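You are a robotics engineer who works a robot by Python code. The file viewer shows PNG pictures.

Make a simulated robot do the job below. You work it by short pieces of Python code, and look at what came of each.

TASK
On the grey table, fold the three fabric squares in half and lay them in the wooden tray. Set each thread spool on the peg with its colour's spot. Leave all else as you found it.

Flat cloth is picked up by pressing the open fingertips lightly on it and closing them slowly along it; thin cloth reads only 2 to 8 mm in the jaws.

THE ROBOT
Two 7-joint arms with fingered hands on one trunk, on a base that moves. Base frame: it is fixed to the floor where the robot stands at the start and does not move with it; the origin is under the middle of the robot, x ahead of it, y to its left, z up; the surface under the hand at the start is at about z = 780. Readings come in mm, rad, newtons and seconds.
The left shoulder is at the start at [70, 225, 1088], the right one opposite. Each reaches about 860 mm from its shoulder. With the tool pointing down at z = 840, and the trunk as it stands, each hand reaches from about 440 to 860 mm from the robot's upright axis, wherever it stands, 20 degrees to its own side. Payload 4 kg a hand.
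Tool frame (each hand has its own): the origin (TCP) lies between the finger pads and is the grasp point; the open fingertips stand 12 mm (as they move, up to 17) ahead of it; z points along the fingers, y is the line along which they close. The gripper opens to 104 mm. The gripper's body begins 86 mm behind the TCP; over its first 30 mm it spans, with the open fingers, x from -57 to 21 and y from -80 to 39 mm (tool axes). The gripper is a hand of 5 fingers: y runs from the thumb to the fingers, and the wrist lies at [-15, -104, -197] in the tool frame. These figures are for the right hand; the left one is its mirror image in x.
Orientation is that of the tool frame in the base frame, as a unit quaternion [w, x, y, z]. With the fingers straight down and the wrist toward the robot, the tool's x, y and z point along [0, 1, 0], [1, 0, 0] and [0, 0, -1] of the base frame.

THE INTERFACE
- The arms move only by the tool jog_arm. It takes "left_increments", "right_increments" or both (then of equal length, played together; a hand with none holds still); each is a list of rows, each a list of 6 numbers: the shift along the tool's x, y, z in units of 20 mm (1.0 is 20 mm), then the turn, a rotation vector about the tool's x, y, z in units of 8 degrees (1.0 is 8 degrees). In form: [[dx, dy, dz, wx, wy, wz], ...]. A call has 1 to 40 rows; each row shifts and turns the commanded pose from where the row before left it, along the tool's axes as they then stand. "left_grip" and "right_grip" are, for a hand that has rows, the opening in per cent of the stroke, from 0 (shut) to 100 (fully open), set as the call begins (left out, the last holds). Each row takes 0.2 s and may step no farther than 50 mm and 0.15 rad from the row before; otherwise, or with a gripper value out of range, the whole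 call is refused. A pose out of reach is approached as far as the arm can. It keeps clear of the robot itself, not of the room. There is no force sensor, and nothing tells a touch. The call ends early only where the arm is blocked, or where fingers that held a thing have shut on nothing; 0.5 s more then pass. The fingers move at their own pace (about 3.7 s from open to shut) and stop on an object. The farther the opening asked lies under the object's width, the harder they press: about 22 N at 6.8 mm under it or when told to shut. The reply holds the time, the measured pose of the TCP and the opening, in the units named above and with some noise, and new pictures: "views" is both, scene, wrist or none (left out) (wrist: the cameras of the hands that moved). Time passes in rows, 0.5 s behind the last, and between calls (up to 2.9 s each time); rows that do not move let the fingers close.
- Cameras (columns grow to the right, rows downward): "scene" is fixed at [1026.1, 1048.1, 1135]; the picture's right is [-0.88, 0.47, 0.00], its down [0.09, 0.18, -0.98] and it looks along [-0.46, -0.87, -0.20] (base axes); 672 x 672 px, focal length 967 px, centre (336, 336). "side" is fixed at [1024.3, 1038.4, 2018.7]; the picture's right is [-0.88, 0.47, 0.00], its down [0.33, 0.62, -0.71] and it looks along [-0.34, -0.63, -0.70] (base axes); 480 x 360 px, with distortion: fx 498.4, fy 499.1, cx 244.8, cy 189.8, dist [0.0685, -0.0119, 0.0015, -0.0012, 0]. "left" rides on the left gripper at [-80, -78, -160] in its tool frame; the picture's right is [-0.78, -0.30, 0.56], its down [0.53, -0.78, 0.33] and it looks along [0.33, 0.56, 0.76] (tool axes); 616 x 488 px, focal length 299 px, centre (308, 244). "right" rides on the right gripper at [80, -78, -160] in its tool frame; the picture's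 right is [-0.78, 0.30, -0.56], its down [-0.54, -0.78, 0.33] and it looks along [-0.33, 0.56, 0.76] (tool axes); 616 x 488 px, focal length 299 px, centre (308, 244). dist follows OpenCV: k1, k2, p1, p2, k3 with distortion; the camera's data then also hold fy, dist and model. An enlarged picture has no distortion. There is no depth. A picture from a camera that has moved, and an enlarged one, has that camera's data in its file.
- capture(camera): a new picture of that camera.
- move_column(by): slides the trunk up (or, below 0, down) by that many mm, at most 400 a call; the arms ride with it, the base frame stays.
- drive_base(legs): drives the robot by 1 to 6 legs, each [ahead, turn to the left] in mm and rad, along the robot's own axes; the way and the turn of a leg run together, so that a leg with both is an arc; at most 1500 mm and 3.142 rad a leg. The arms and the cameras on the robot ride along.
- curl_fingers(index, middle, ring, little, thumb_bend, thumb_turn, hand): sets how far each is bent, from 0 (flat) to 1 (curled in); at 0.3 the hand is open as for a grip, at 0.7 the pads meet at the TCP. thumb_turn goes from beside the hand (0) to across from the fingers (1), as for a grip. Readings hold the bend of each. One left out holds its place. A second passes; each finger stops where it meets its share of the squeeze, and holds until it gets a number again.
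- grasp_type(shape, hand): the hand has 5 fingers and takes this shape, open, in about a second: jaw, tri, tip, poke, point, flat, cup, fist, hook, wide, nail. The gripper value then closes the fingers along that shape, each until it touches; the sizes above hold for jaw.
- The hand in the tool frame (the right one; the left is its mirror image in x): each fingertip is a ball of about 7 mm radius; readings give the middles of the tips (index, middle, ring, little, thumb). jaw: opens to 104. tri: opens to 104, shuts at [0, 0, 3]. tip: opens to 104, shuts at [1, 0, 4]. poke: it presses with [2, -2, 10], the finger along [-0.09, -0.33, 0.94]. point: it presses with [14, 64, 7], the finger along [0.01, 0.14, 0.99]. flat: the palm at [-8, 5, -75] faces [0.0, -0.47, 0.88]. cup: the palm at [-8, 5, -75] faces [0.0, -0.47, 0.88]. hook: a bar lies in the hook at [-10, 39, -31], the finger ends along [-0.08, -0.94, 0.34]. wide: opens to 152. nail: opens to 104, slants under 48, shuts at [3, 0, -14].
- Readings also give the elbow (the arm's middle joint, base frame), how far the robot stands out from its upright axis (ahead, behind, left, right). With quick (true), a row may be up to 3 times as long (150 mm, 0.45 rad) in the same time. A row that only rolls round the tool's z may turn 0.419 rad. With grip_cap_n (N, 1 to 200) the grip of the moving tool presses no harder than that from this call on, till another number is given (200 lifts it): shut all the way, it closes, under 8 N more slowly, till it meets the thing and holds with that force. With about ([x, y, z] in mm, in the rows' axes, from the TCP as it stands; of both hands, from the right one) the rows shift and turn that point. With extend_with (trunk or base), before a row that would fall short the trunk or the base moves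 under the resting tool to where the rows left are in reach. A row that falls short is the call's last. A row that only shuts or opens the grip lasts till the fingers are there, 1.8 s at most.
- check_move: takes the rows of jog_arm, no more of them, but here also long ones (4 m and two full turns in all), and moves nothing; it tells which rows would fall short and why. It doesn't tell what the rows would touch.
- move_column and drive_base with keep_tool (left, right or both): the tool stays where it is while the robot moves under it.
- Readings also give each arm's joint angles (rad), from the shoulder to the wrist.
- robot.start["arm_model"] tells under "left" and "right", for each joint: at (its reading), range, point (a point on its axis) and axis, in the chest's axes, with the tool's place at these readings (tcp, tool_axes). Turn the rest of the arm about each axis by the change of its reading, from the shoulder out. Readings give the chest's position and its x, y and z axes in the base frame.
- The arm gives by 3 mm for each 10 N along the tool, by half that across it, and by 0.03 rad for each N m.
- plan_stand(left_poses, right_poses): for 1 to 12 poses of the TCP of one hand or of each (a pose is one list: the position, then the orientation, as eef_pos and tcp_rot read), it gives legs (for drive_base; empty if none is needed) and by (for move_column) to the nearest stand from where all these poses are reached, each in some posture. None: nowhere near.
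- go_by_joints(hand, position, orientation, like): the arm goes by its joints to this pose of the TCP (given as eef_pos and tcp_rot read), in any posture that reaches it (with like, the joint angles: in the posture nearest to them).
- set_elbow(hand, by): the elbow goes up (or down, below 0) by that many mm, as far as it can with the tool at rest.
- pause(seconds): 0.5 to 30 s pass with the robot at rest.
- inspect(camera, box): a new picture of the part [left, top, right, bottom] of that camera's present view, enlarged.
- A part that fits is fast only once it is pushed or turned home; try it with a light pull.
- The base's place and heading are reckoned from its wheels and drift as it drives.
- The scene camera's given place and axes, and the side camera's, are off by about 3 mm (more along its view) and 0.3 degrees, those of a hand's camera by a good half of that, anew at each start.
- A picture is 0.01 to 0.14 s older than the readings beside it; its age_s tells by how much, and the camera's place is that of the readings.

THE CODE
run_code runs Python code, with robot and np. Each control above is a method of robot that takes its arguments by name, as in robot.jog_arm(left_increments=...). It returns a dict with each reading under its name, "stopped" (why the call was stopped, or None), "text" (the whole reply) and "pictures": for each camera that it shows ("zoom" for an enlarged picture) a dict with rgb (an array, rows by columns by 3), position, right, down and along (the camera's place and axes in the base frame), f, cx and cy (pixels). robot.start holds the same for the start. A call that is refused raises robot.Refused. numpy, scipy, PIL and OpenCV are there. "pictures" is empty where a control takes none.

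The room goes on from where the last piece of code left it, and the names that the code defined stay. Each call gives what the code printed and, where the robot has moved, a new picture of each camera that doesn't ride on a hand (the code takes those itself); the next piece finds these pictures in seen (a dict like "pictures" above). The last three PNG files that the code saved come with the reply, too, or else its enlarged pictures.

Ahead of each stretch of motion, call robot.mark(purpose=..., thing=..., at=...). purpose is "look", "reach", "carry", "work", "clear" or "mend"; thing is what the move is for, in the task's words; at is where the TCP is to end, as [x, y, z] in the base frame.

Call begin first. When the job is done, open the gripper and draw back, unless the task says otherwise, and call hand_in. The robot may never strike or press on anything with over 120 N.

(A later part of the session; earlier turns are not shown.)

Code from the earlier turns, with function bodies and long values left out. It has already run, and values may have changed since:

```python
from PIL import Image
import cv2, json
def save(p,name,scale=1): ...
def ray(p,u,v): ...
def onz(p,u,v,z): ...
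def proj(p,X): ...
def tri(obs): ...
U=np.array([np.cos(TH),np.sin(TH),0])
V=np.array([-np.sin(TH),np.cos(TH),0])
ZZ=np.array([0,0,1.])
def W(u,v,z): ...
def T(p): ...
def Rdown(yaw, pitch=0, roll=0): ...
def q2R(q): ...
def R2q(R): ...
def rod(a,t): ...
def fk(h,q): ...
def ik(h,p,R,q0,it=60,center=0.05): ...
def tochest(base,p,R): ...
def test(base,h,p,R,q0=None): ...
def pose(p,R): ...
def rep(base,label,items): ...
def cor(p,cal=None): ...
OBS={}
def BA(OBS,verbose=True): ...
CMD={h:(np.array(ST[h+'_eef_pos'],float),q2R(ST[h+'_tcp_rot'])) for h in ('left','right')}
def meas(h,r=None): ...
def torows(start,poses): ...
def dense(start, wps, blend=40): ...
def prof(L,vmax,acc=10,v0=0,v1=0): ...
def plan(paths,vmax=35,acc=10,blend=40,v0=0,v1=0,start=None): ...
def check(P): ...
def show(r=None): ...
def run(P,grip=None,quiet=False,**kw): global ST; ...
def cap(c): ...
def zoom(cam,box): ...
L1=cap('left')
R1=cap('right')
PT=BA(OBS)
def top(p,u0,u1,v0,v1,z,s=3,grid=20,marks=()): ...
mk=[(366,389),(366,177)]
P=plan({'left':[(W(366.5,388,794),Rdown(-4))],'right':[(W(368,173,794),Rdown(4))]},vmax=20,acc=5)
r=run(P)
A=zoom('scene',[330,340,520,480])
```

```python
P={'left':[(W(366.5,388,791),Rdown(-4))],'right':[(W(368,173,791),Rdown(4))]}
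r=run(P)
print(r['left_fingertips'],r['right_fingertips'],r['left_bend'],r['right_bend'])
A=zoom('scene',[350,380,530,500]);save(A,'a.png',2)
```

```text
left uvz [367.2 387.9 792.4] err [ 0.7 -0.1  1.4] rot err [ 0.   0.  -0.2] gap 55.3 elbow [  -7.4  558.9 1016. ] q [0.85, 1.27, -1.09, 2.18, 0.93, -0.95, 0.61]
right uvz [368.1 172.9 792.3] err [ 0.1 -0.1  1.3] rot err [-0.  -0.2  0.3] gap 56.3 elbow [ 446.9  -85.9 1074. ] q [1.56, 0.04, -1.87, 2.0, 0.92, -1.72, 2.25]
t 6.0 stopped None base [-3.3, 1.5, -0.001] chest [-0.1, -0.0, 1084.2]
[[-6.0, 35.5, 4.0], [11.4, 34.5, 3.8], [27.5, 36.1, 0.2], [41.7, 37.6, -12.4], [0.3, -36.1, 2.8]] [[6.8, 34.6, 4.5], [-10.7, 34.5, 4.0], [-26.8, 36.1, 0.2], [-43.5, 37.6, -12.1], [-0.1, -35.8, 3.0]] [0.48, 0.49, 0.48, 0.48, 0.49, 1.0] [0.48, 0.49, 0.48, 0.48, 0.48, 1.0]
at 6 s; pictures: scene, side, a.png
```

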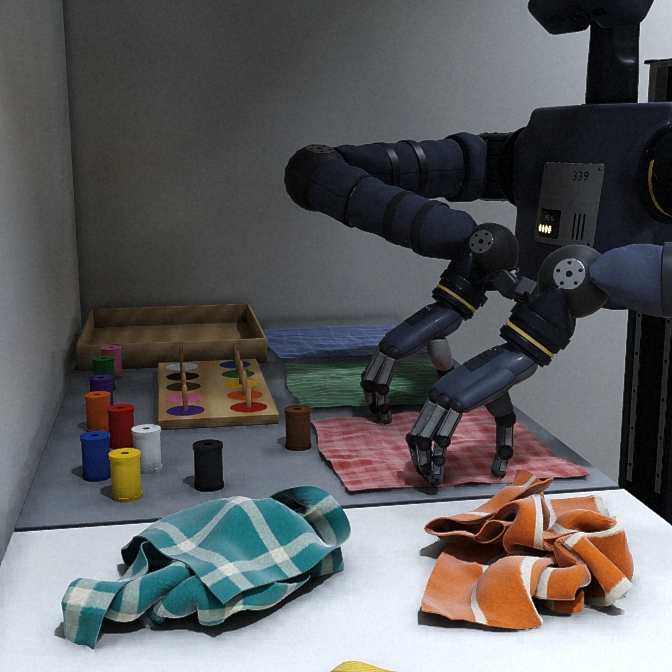

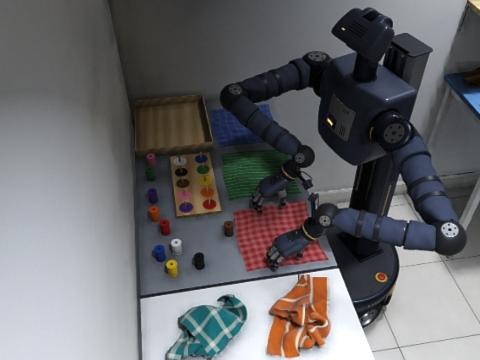

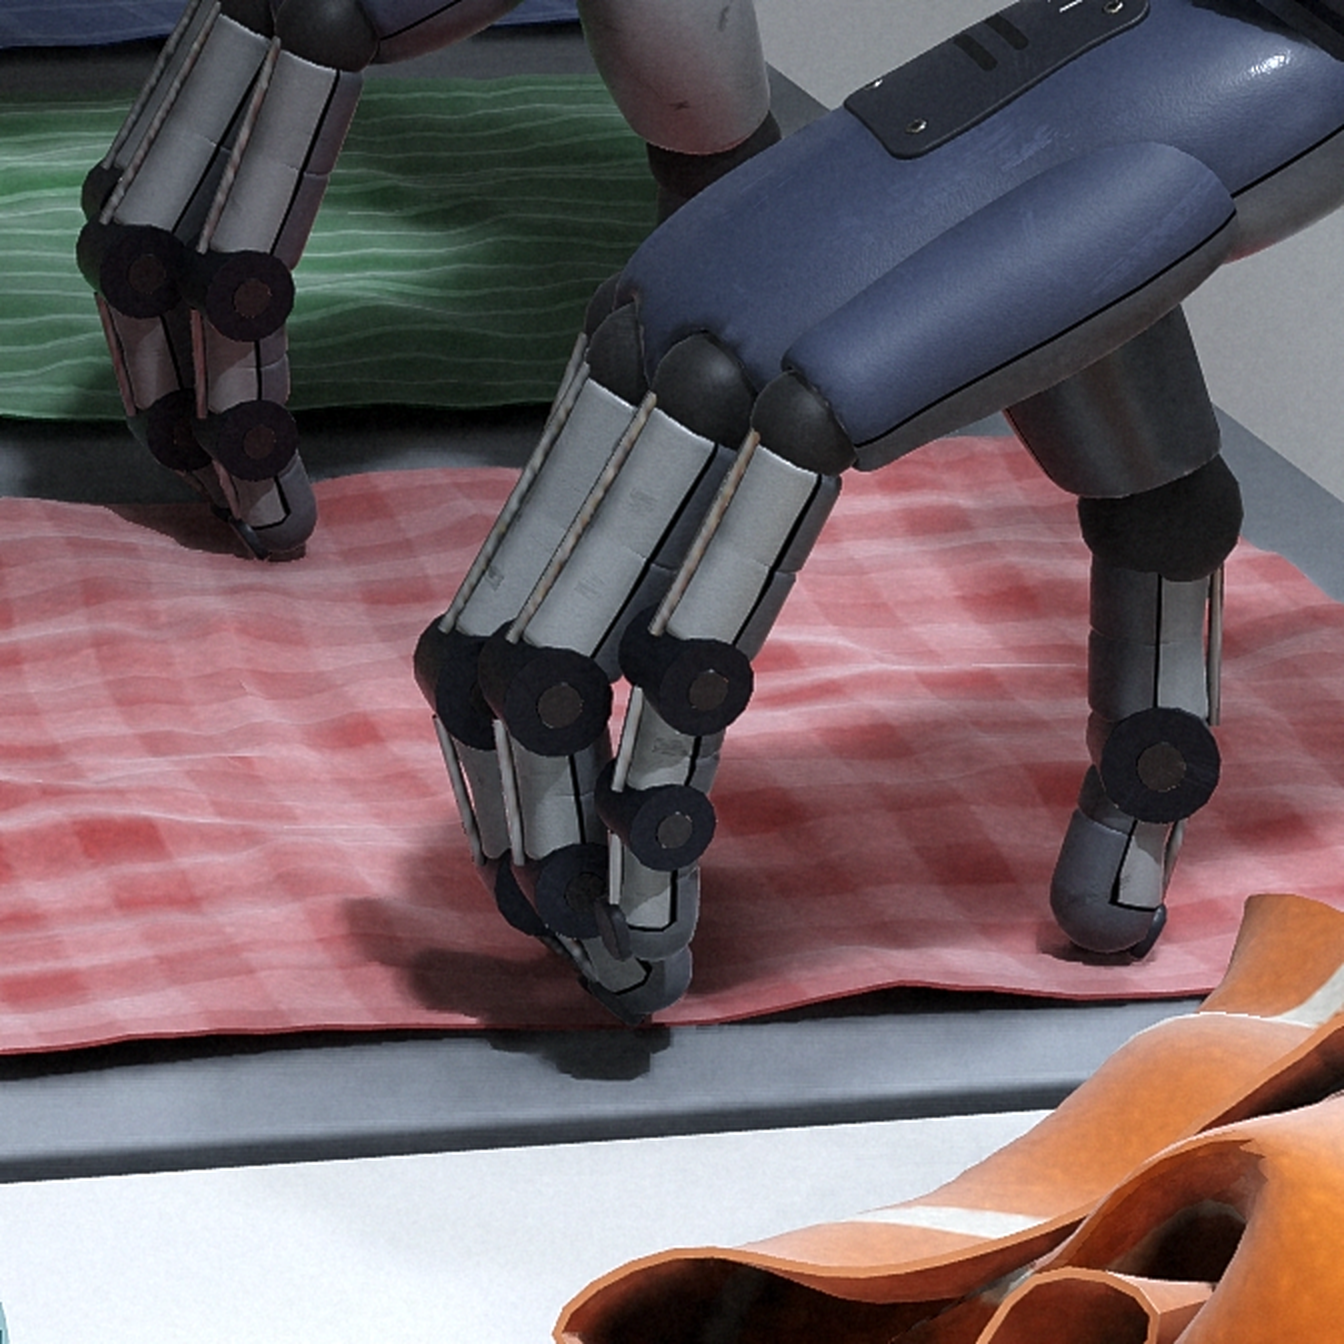

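```python
robot.mark(purpose='work',thing='red fabric square',at=W(366.5,388,791).tolist())
P={'left':[(W(366.5,388,790.5),Rdown(-4,1))]*10,'right':[(W(368,173,790.5),Rdown(4,1))]*10}
r=run(P,grip={'left':0,'right':0})
print(r['left_fingertips'],r['right_fingertips'],r['left_bend'],r['right_bend'])
A=zoom('scene',[330,360,600,520]);save(A,'a.png',2)
L2=cap('left');R2=cap('right');Image.fromarray(np.hstack([L2['rgb'],R2['rgb']])).resize((1848,732),Image.LANCZOS).save('b.png')
```

```text
left uvz [366.2 388.5 790. ] err [-0.3  0.5 -0.5] rot err [-0.   0.1 -0.2] gap 12.4 elbow [ -11.5  558.7 1016. ] q [0.83, 1.28, -1.1, 2.19, 0.91, -0.92, 0.63]
right uvz [367.9 173.6 792.3] err [-0.1  0.6  1.8] rot err [-0.  0. -0.] gap 8.2 elbow [ 446.  -83. 1073.] q [1.56, 0.02, -1.87, 2.0, 0.92, -1.73, 2.26]
t 8.5 stopped None base [-3.3, 1.5, -0.001] chest [0.2, 0.2, 1084.0]
[[-4.4, 2.1, 1.6], [10.5, 1.7, 1.1], [27.3, 4.4, -0.1], [42.3, 5.7, -11.9], [-1.0, -7.2, -2.0]] [[4.3, -3.2, 0.8], [-11.3, 1.6, 3.6], [-28.2, 0.5, -0.3], [-43.7, 2.5, -12.4], [-0.2, -26.5, 3.0]] [0.72, 0.72, 0.71, 0.71, 0.62, 1.0] [0.73, 0.71, 0.72, 0.72, 0.58, 1.0]
at 9 s; pictures: scene, side, a.png, b.png
```

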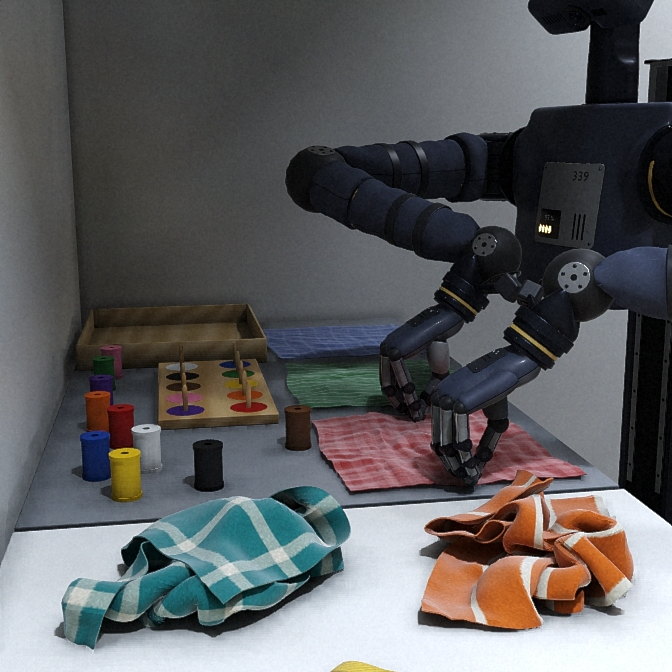

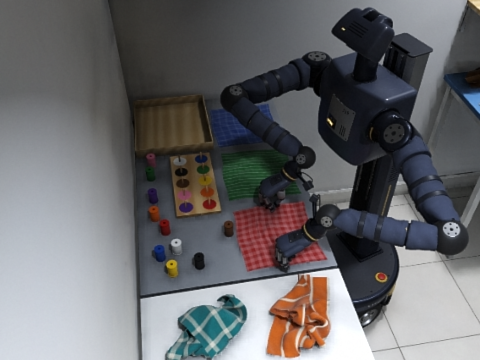

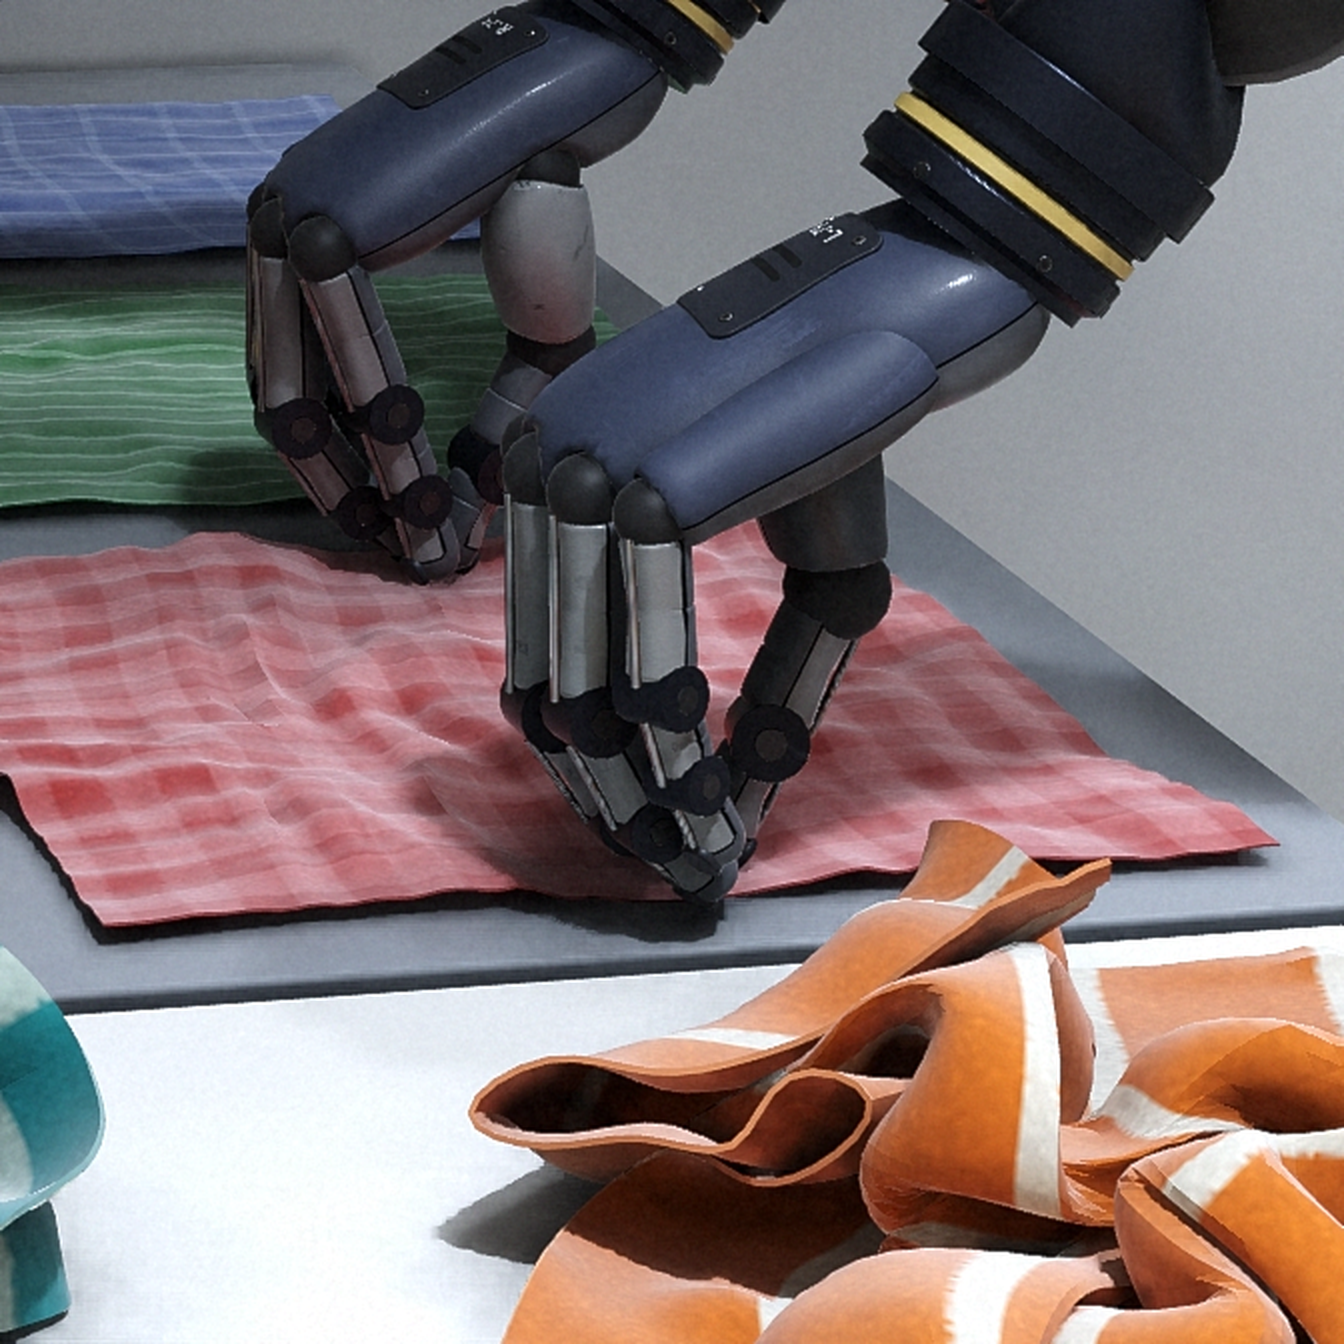

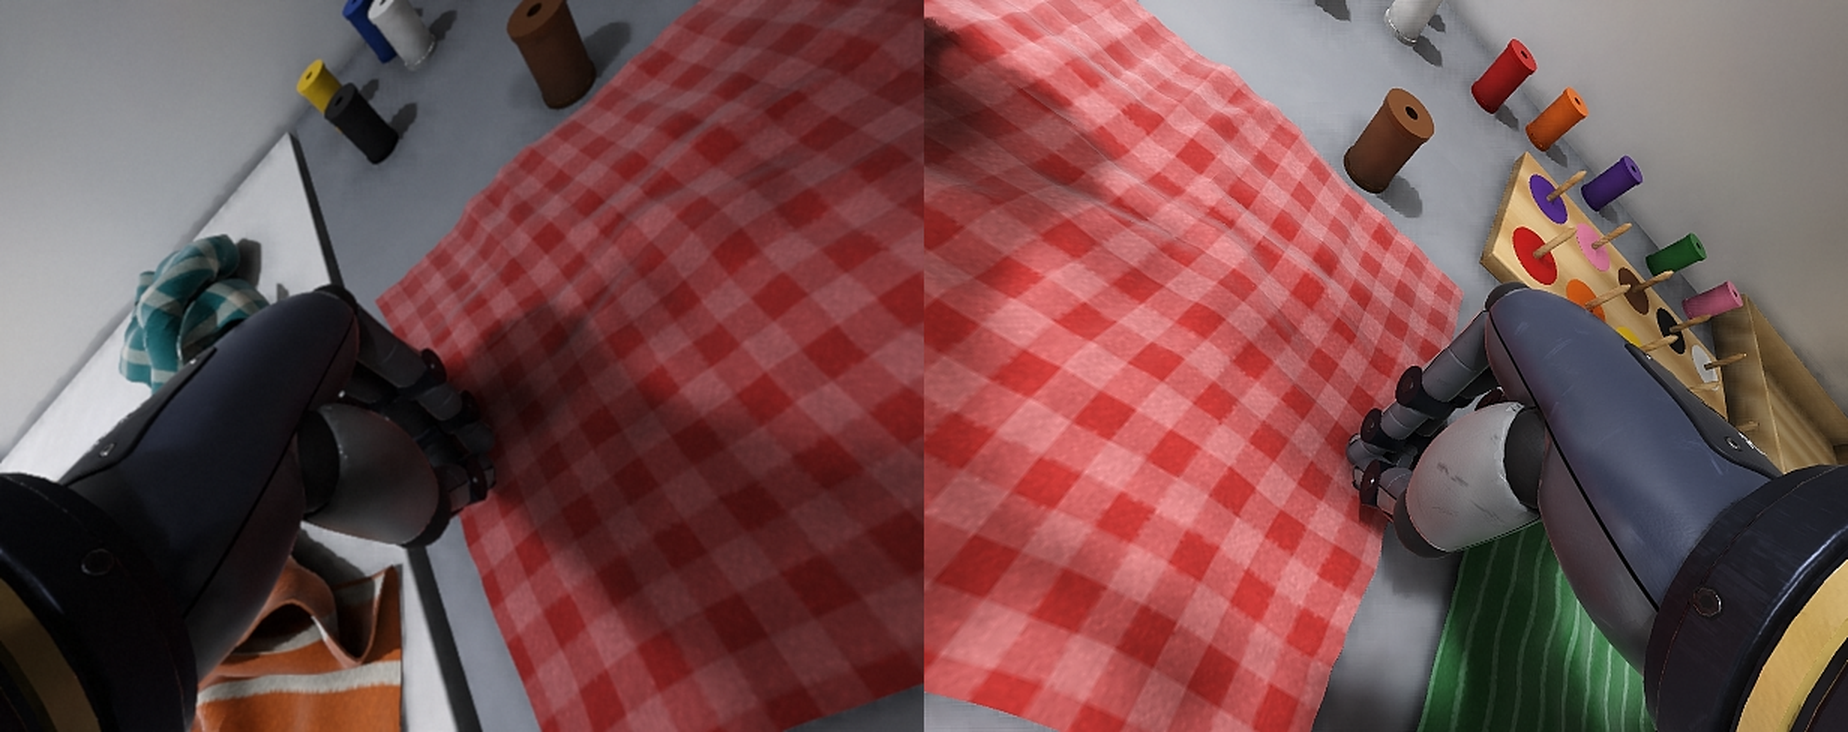

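```python
A=zoom('scene',[420,430,520,500]);B=zoom('scene',[380,375,470,445])
Image.fromarray(np.hstack([A['rgb'],B['rgb']])).save('a.png')
A=zoom('left',[250,240,390,380]);B=zoom('right',[230,240,370,380])
g=lambda im,gm=.6:(255*(im/255.)**gm).astype(np.uint8)
Image.fromarray(np.hstack([g(A['rgb']),B['rgb']])).resize((1848,732)).save('b.png')
print(r['text'])
```

```text
time: 8.5
left_eef_pos: [466.5, 259.6, 790.0]
left_tcp_rot: [0.007, 0.828, 0.561, 0.004]
left_finger_gap: 12.4
left_shape: jaw
left_bend: [0.72, 0.72, 0.71, 0.71, 0.62, 1.0]
left_fingertips: [[-4.4, 2.1, 1.6], [10.5, 1.7, 1.1], [27.3, 4.4, -0.1], [42.3, 5.7, -11.9], [-1.0, -7.2, -2.0]]
left_joint angles: [0.834, 1.283, -1.096, 2.187, 0.906, -0.922, 0.627]
left_elbow: [158.0, 536.0, 1016.0]
right_eef_pos: [403.2, 54.2, 792.3]
right_tcp_rot: [0.007, 0.786, 0.618, 0.005]
right_finger_gap: 8.2
right_shape: jaw
right_bend: [0.73, 0.71, 0.72, 0.72, 0.58, 1.0]
right_fingertips: [[4.3, -3.2, 0.8], [-11.3, 1.6, 3.6], [-28.2, 0.5, -0.3], [-43.7, 2.5, -12.4], [-0.2, -26.5, 3.0]]
right_joint angles: [1.557, 0.024, -1.874, 2.002, 0.916, -1.73, 2.265]
right_elbow: [400.0, -214.0, 1073.0]
left joints allow a turn about the tool's z of: [3.491, -2.269]
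right joints allow a turn about the tool's z of: [0.873, -1.745]
trunk travel left (down, up): [-583.0, 357.0]
robot x, y, heading: [-3.3, 1.5, -0.001]
stands out: [520.0, 270.0, 610.0, 310.0]
chest position: [0.2, 0.2, 1084.0]
chest axes: [[1.0, 0.0002, -0.0002], [-0.0002, 1.0, -0.0002], [0.0002, 0.0002, 1.0]]
at 9 s; pictures: a.png, b.png
```

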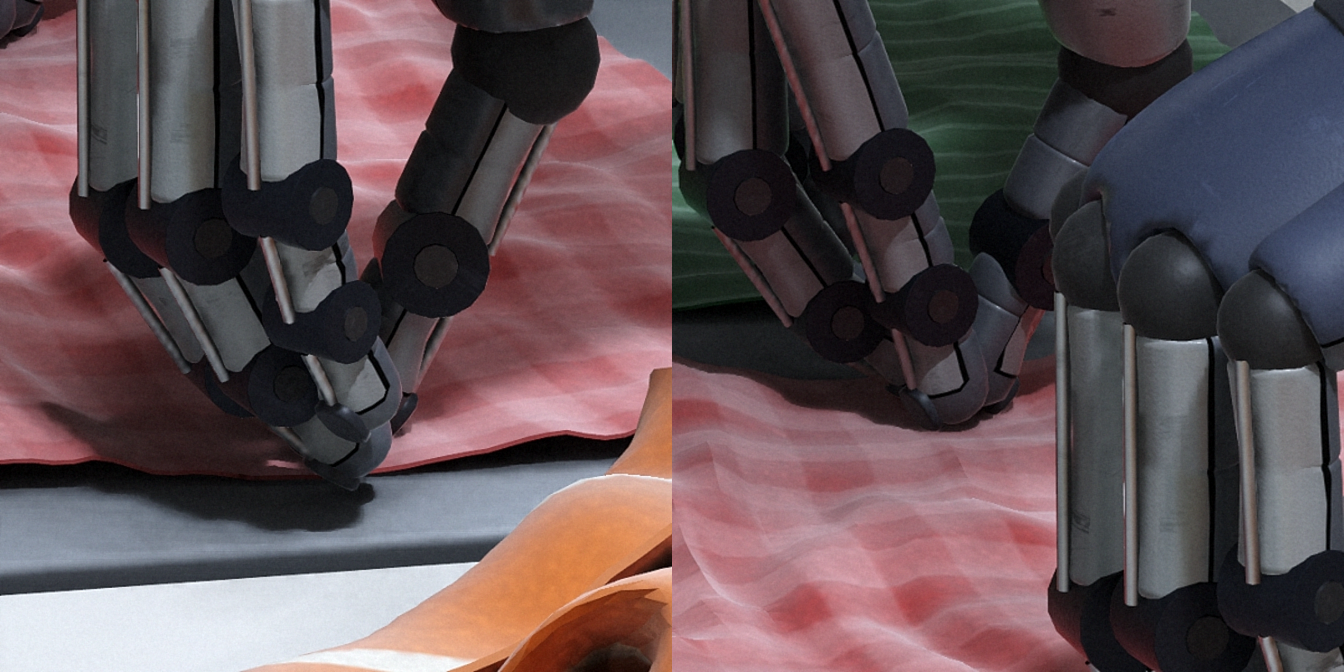

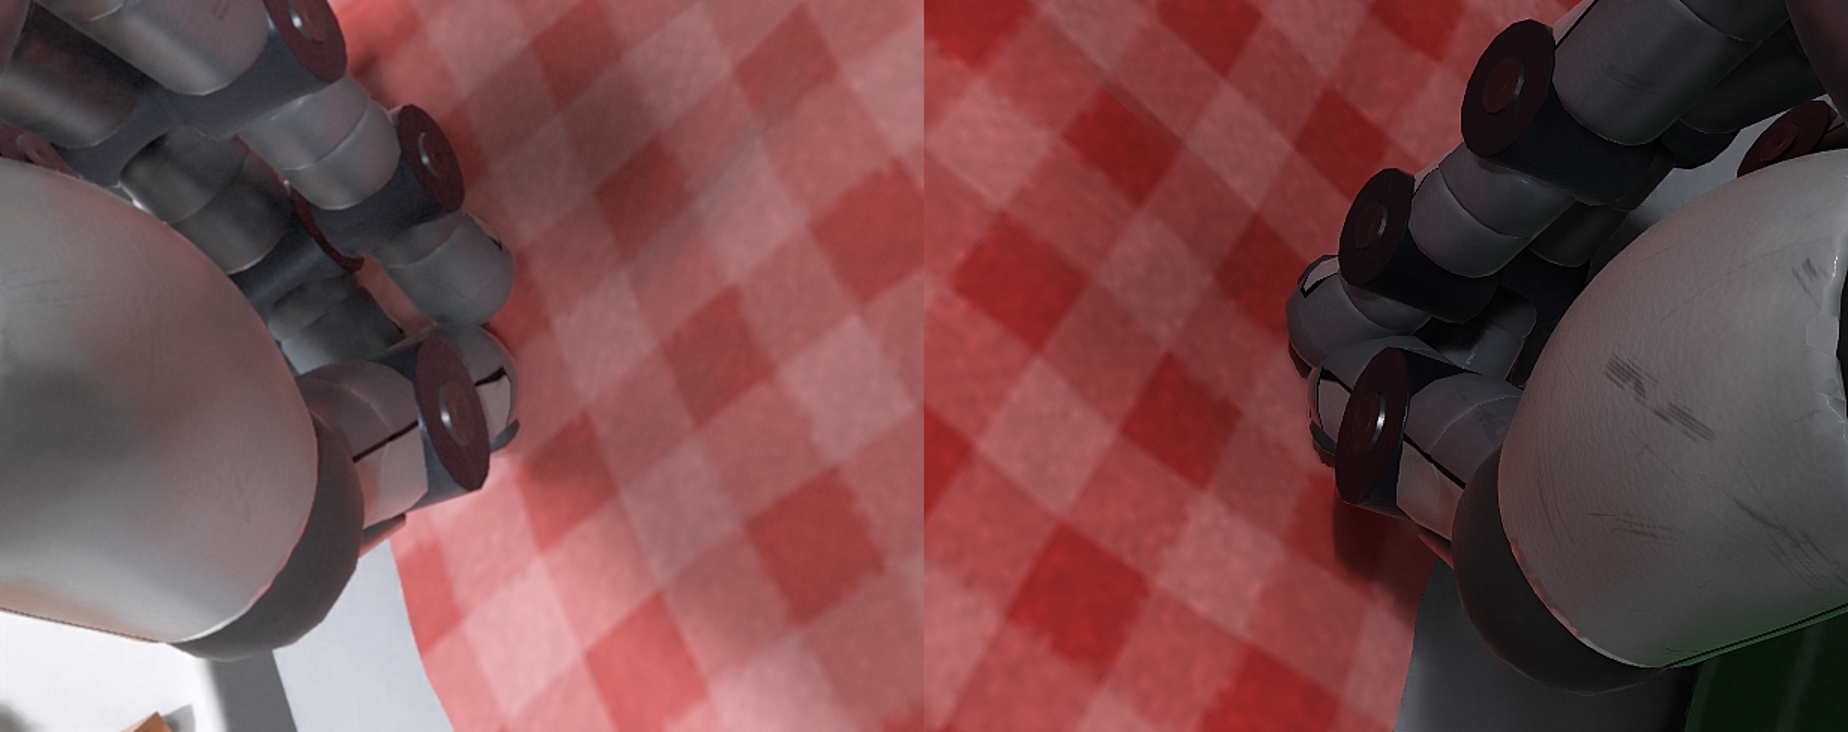

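```python
robot.mark(purpose='work',thing='red fabric square',at=W(366.5,388,820).tolist())
P=plan({'left':[(W(366.5,388,820),Rdown(-4,1))],'right':[(W(368,173,820),Rdown(4,1))]},vmax=8,acc=3)
r=run(P)
print(r['left_fingertips'],r['right_fingertips'],r['left_bend'],r['right_bend'])
A=zoom('scene',[300,340,600,520]);save(A,'a.png',2)
```

```text
STOPPED time: 9.7
left_eef_pos: [467.2, 258.5, 797.6]
left_tcp_rot: [0.007, 0.828, 0.561, 0.004]
left_finger_gap: 0.0
left_shape: jaw
left_bend: [0.7, 0.71, 0.72, 0.72, 0.7, 1.0]
left_fingertips: [[-6.3, 3.5, 4.7], [10.8, 0.0, 4.3], [27.1, -1.2, -0.4], [42.0, 2.0, -12.3], [0.2, -4.4, 2.6]]
left_joint angles: [0.848, 1.285, -1.086, 2.194, 0.925, -0.937, 0.621]
left_elbow: [159.0, 537.0, 1018.0]
right_eef_pos: [403.0, 53.4, 797.3]
right_tcp_rot: [0.007, 0.787, 0.617, 0.005]
right_finger_gap: 0.0
right_shape: jaw
right_bend: [0.72, 0.73, 0.72, 0.72, 0.65, 1.0]
right_fingertips: [[6.2, -2.1, 1.8], [-11.9, -4.2, 1.2], [-28.2, 0.5, -0.3], [-43.7, 2.5, -12.4], [-1.3, -8.9, -0.1]]
right_joint angles: [1.562, 0.028, -1.864, 2.007, 0.925, -1.738, 2.264]
right_elbow: [400.0, -215.0, 1076.0]
left joints allow a turn about the tool's z of: [3.491, -2.269]
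right joints allow a turn about the tool's z of: [0.873, -1.571]
trunk travel left (down, up): [-579.0, 361.0]
robot x, y, heading: [-3.3, 1.5, -0.001]
stands out: [520.0, 270.0, 610.0, 310.0]
chest position: [0.1, 0.1, 1084.0]
chest axes: [[1.0, -0.0001, -0.0001], [0.0001, 1.0, -0.0001], [0.0001, 0.0001, 1.0]]
stopped in row 3 (left hand): the held thing left the tool; the commanded pose is now the measured one
left uvz [367.2 387.7 797.6] err [  0.7  -0.3 -22.4] rot err [-0.   0.1 -0.2] gap 0.0 elbow [ -10.8  559.9 1018. ] q [0.85, 1.28, -1.09, 2.19, 0.92, -0.94, 0.62]
right uvz [368.  172.8 797.3] err [ -0.   -0.2 -22.7] rot err [-0.   0.  -0.2] gap 0.0 elbow [ 446.3  -84.  1076. ] q [1.56, 0.03, -1.86, 2.01, 0.92, -1.74, 2.26]
t 9.7 stopped stopped in row 3 (left hand): the held thing left the tool; the commanded pose is now the measured one base [-3.3, 1.5, -0.001] chest [0.1, 0.1, 1084.0]
[[-6.3, 3.5, 4.7], [10.8, 0.0, 4.3], [27.1, -1.2, -0.4], [42.0, 2.0, -12.3], [0.2, -4.4, 2.6]] [[6.2, -2.1, 1.8], [-11.9, -4.2, 1.2], [-28.2, 0.5, -0.3], [-43.7, 2.5, -12.4], [-1.3, -8.9, -0.1]] [0.7, 0.71, 0.72, 0.72, 0.7, 1.0] [0.72, 0.73, 0.72, 0.72, 0.65, 1.0]
at 11 s; pictures: scene, side, a.png
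```

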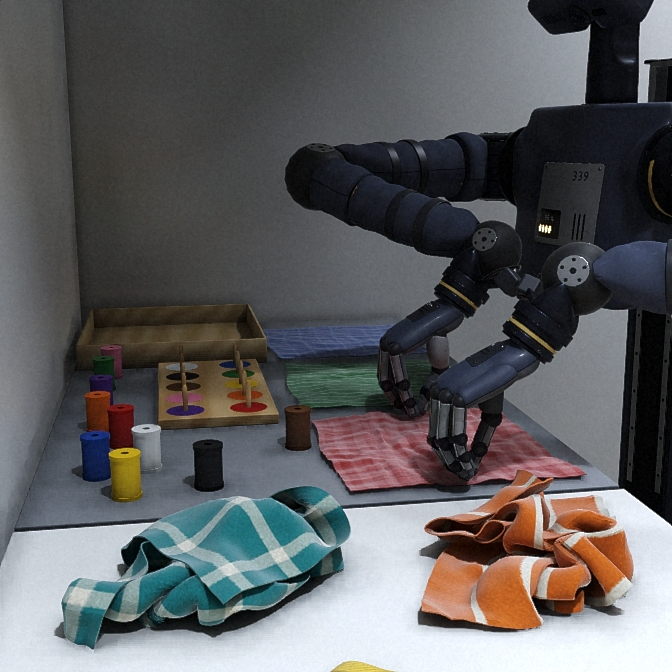

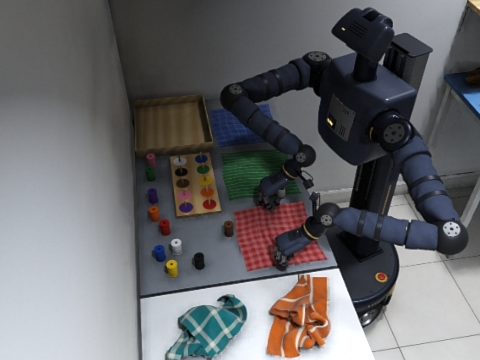

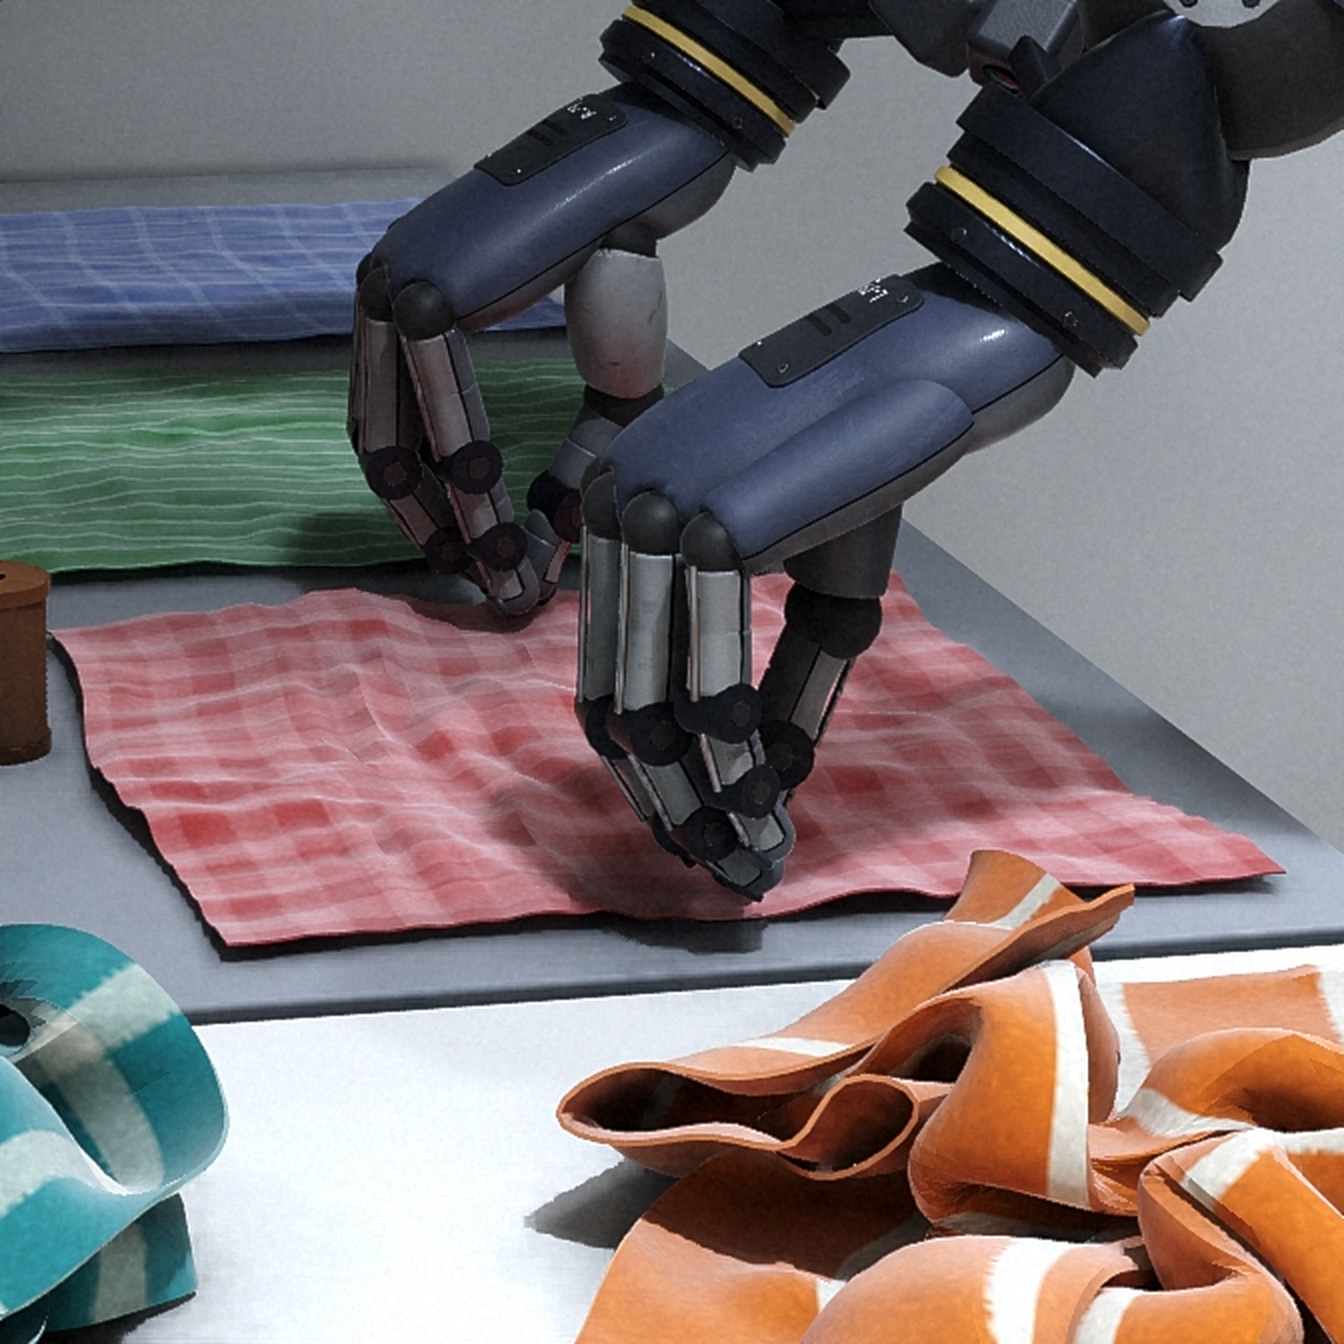

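```python
def sync():
    for h in ('left','right'): CMD[h]=meas(h)
sync()
L3=cap('left');R3=cap('right')
gm=lambda im,g=.7:(255*(im/255.)**g).astype(np.uint8)
Image.fromarray(gm(np.hstack([top(L1,230,510,270,430,785,4),top(L3,230,510,270,430,785,4)]))).save('a.png')
Image.fromarray(np.hstack([top(R1,230,510,130,290,785,4),top(R3,230,510,130,290,785,4)])).save('b.png')
A=zoom('scene',[400,420,512,532]);save(A,'c.png',2)
```

```text
at 12 s; pictures: a.png, b.png, c.png
```

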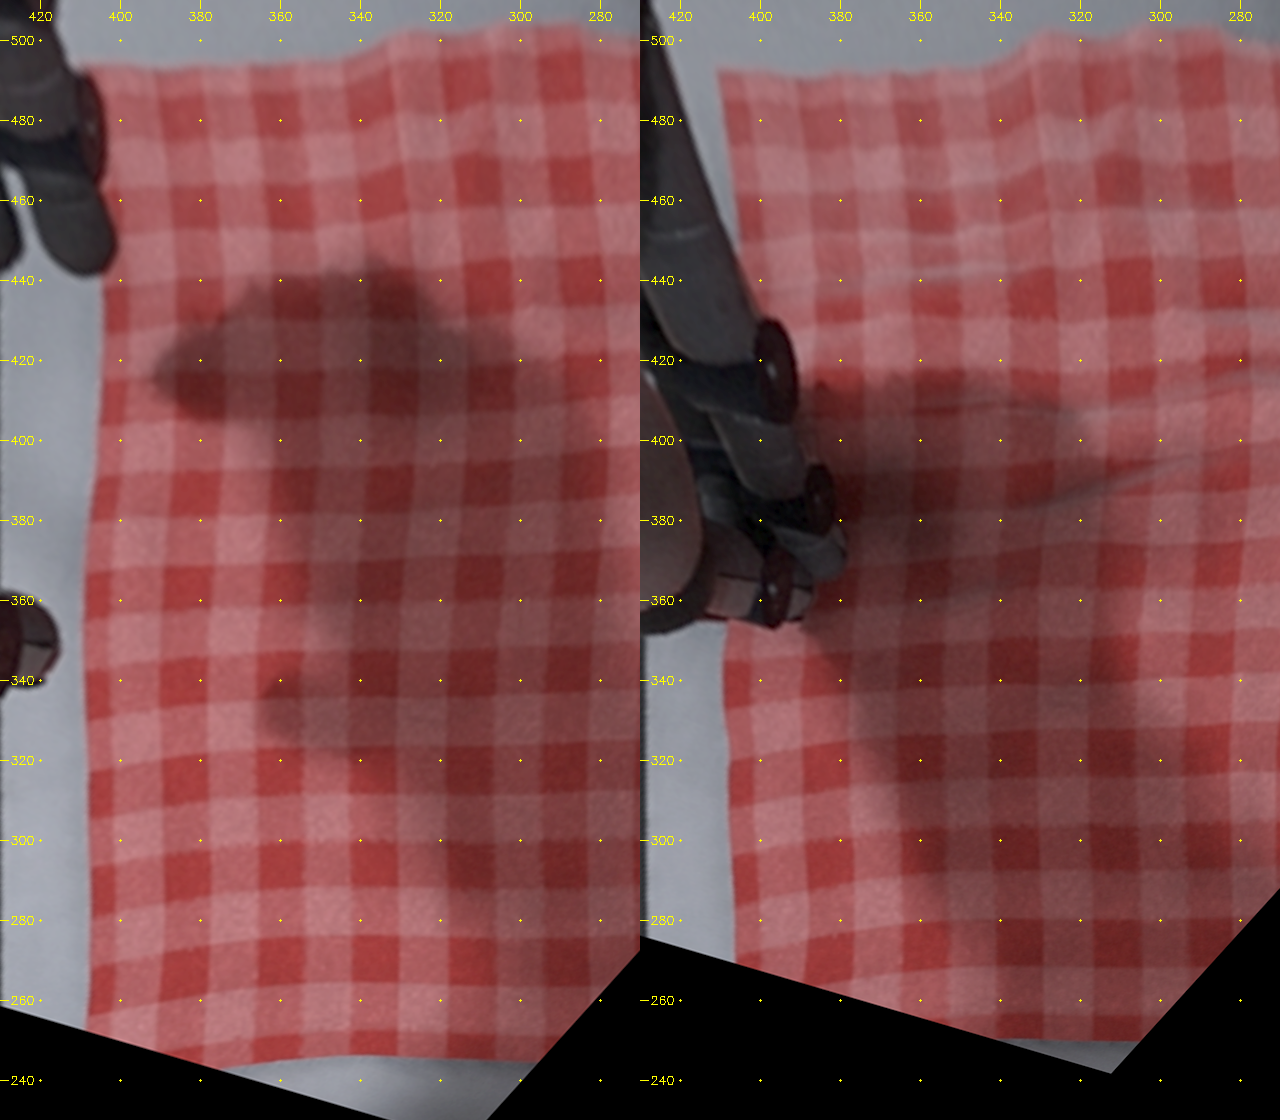

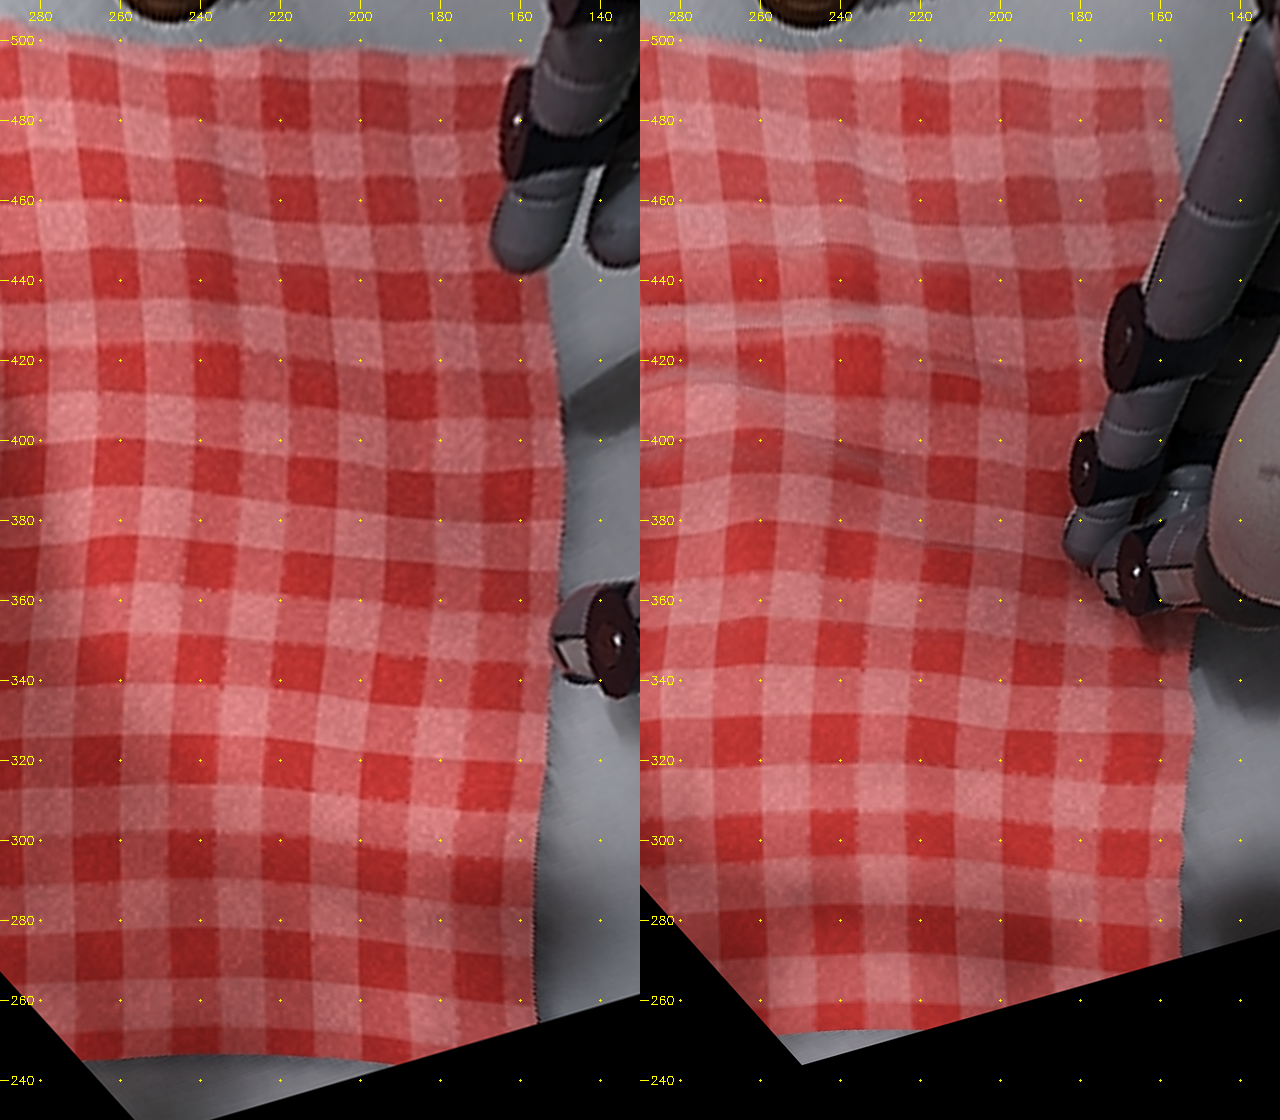

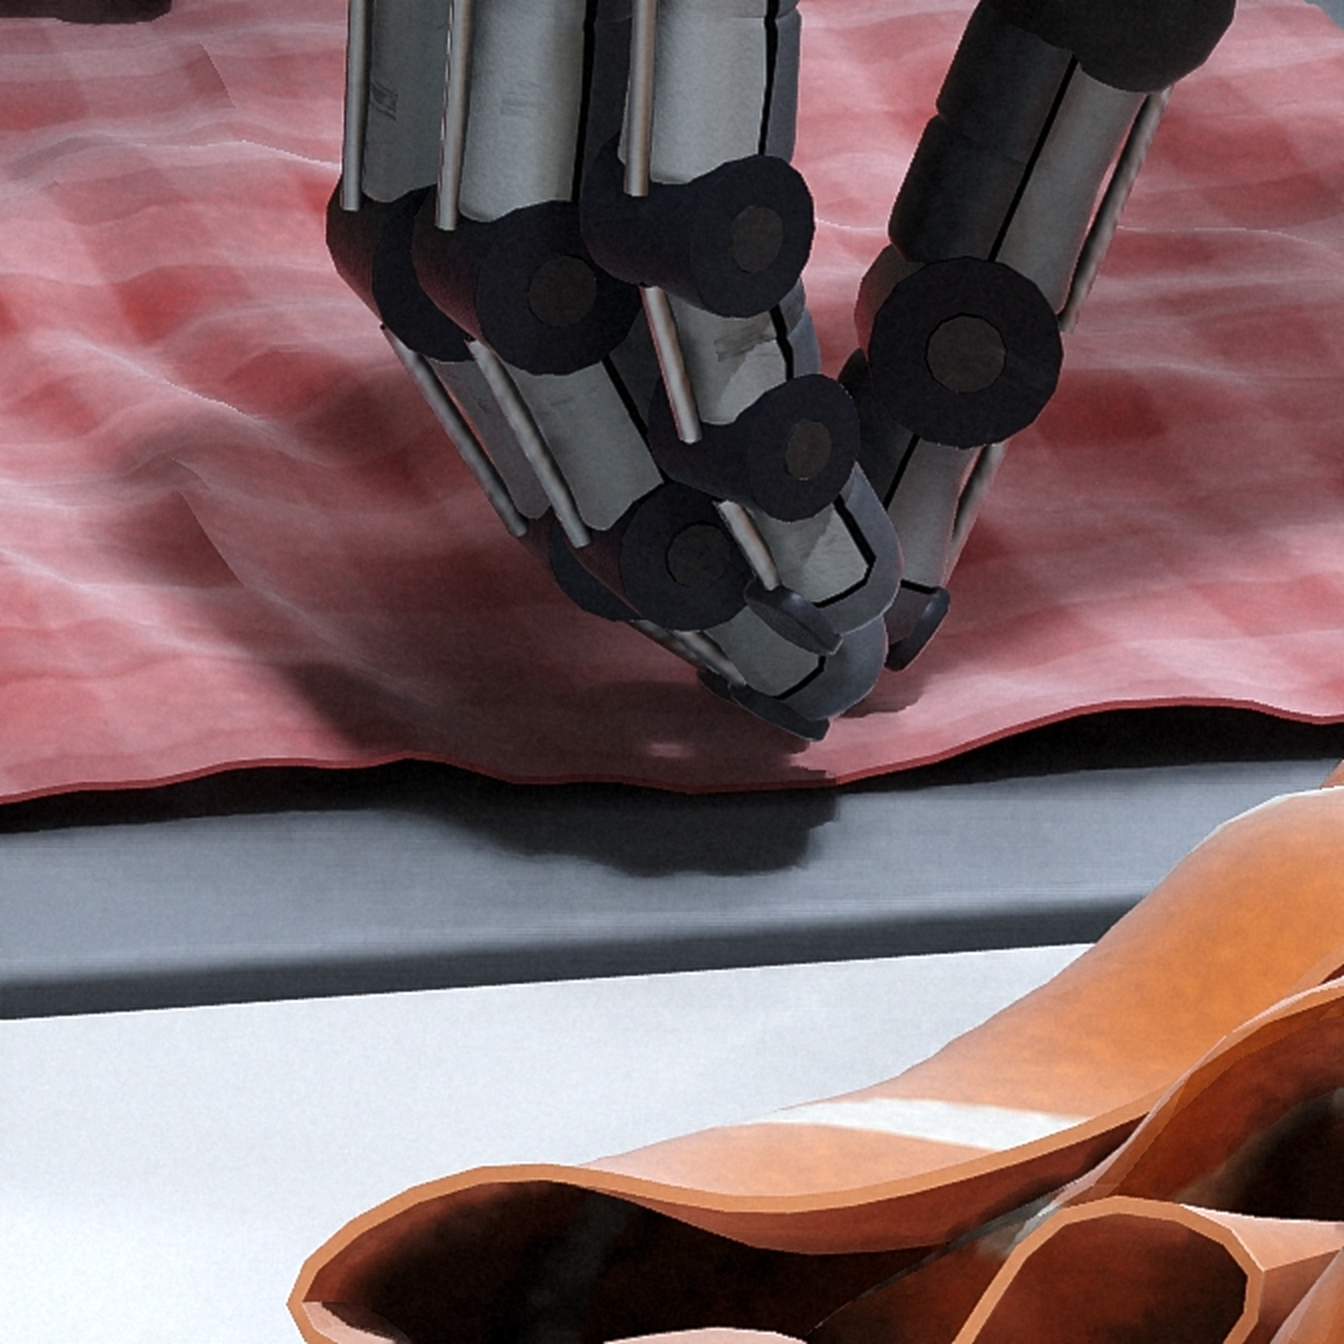

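```python
robot.mark(purpose='mend',thing='red fabric square',at=W(368,387,790.5).tolist())
def both(uL,uR,z,pitch,vL=387,vR=174,yaw=4): return {'left':(W(uL,vL,z),Rdown(-yaw,pitch)),'right':(W(uR,vR,z),Rdown(yaw,pitch))}
def seq(lst): return {h:[d[h] for d in lst] for h in lst[0]}
zs=[801,804]+[804]*11+[801,797,793,791,790.3]
r=run(seq([both(368,370,z,1.5) for z in zs]),grip={'left':82,'right':82})
print(r['left_fingertips'],r['right_fingertips'],r['left_bend'],r['right_bend'])
A=zoom('scene',[385,410,535,520]);save(A,'a.png',2)
```

```text
left uvz [368.  386.7 792.1] err [ 0.  -0.3  1.8] rot err [-0.2  0.1 -0.2] gap 89.1 elbow [ -11.5  558.7 1016. ] q [0.83, 1.28, -1.09, 2.19, 0.9, -0.92, 0.63]
right uvz [369.4 173.8 792.2] err [-0.6 -0.2  1.9] rot err [-0.1  0.  -0.2] gap 85.9 elbow [ 446.  -83. 1072.] q [1.55, 0.02, -1.87, 2.0, 0.91, -1.74, 2.26]
t 16.0 stopped None base [-3.3, 1.5, -0.001] chest [-0.4, -0.1, 1084.3]
[[-5.5, 46.6, 6.1], [11.8, 50.5, 4.3], [26.4, 49.5, -0.4], [41.9, 48.3, -13.8], [0.7, -51.1, 3.3]] [[6.3, 50.3, 4.8], [-10.6, 50.4, 4.6], [-28.0, 49.4, 0.1], [-41.4, 48.2, -15.1], [0.4, -50.9, 3.0]] [0.36, 0.37, 0.37, 0.4, 0.38, 0.98] [0.37, 0.37, 0.37, 0.39, 0.37, 0.98]
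at 16 s; pictures: scene, side, a.png
```

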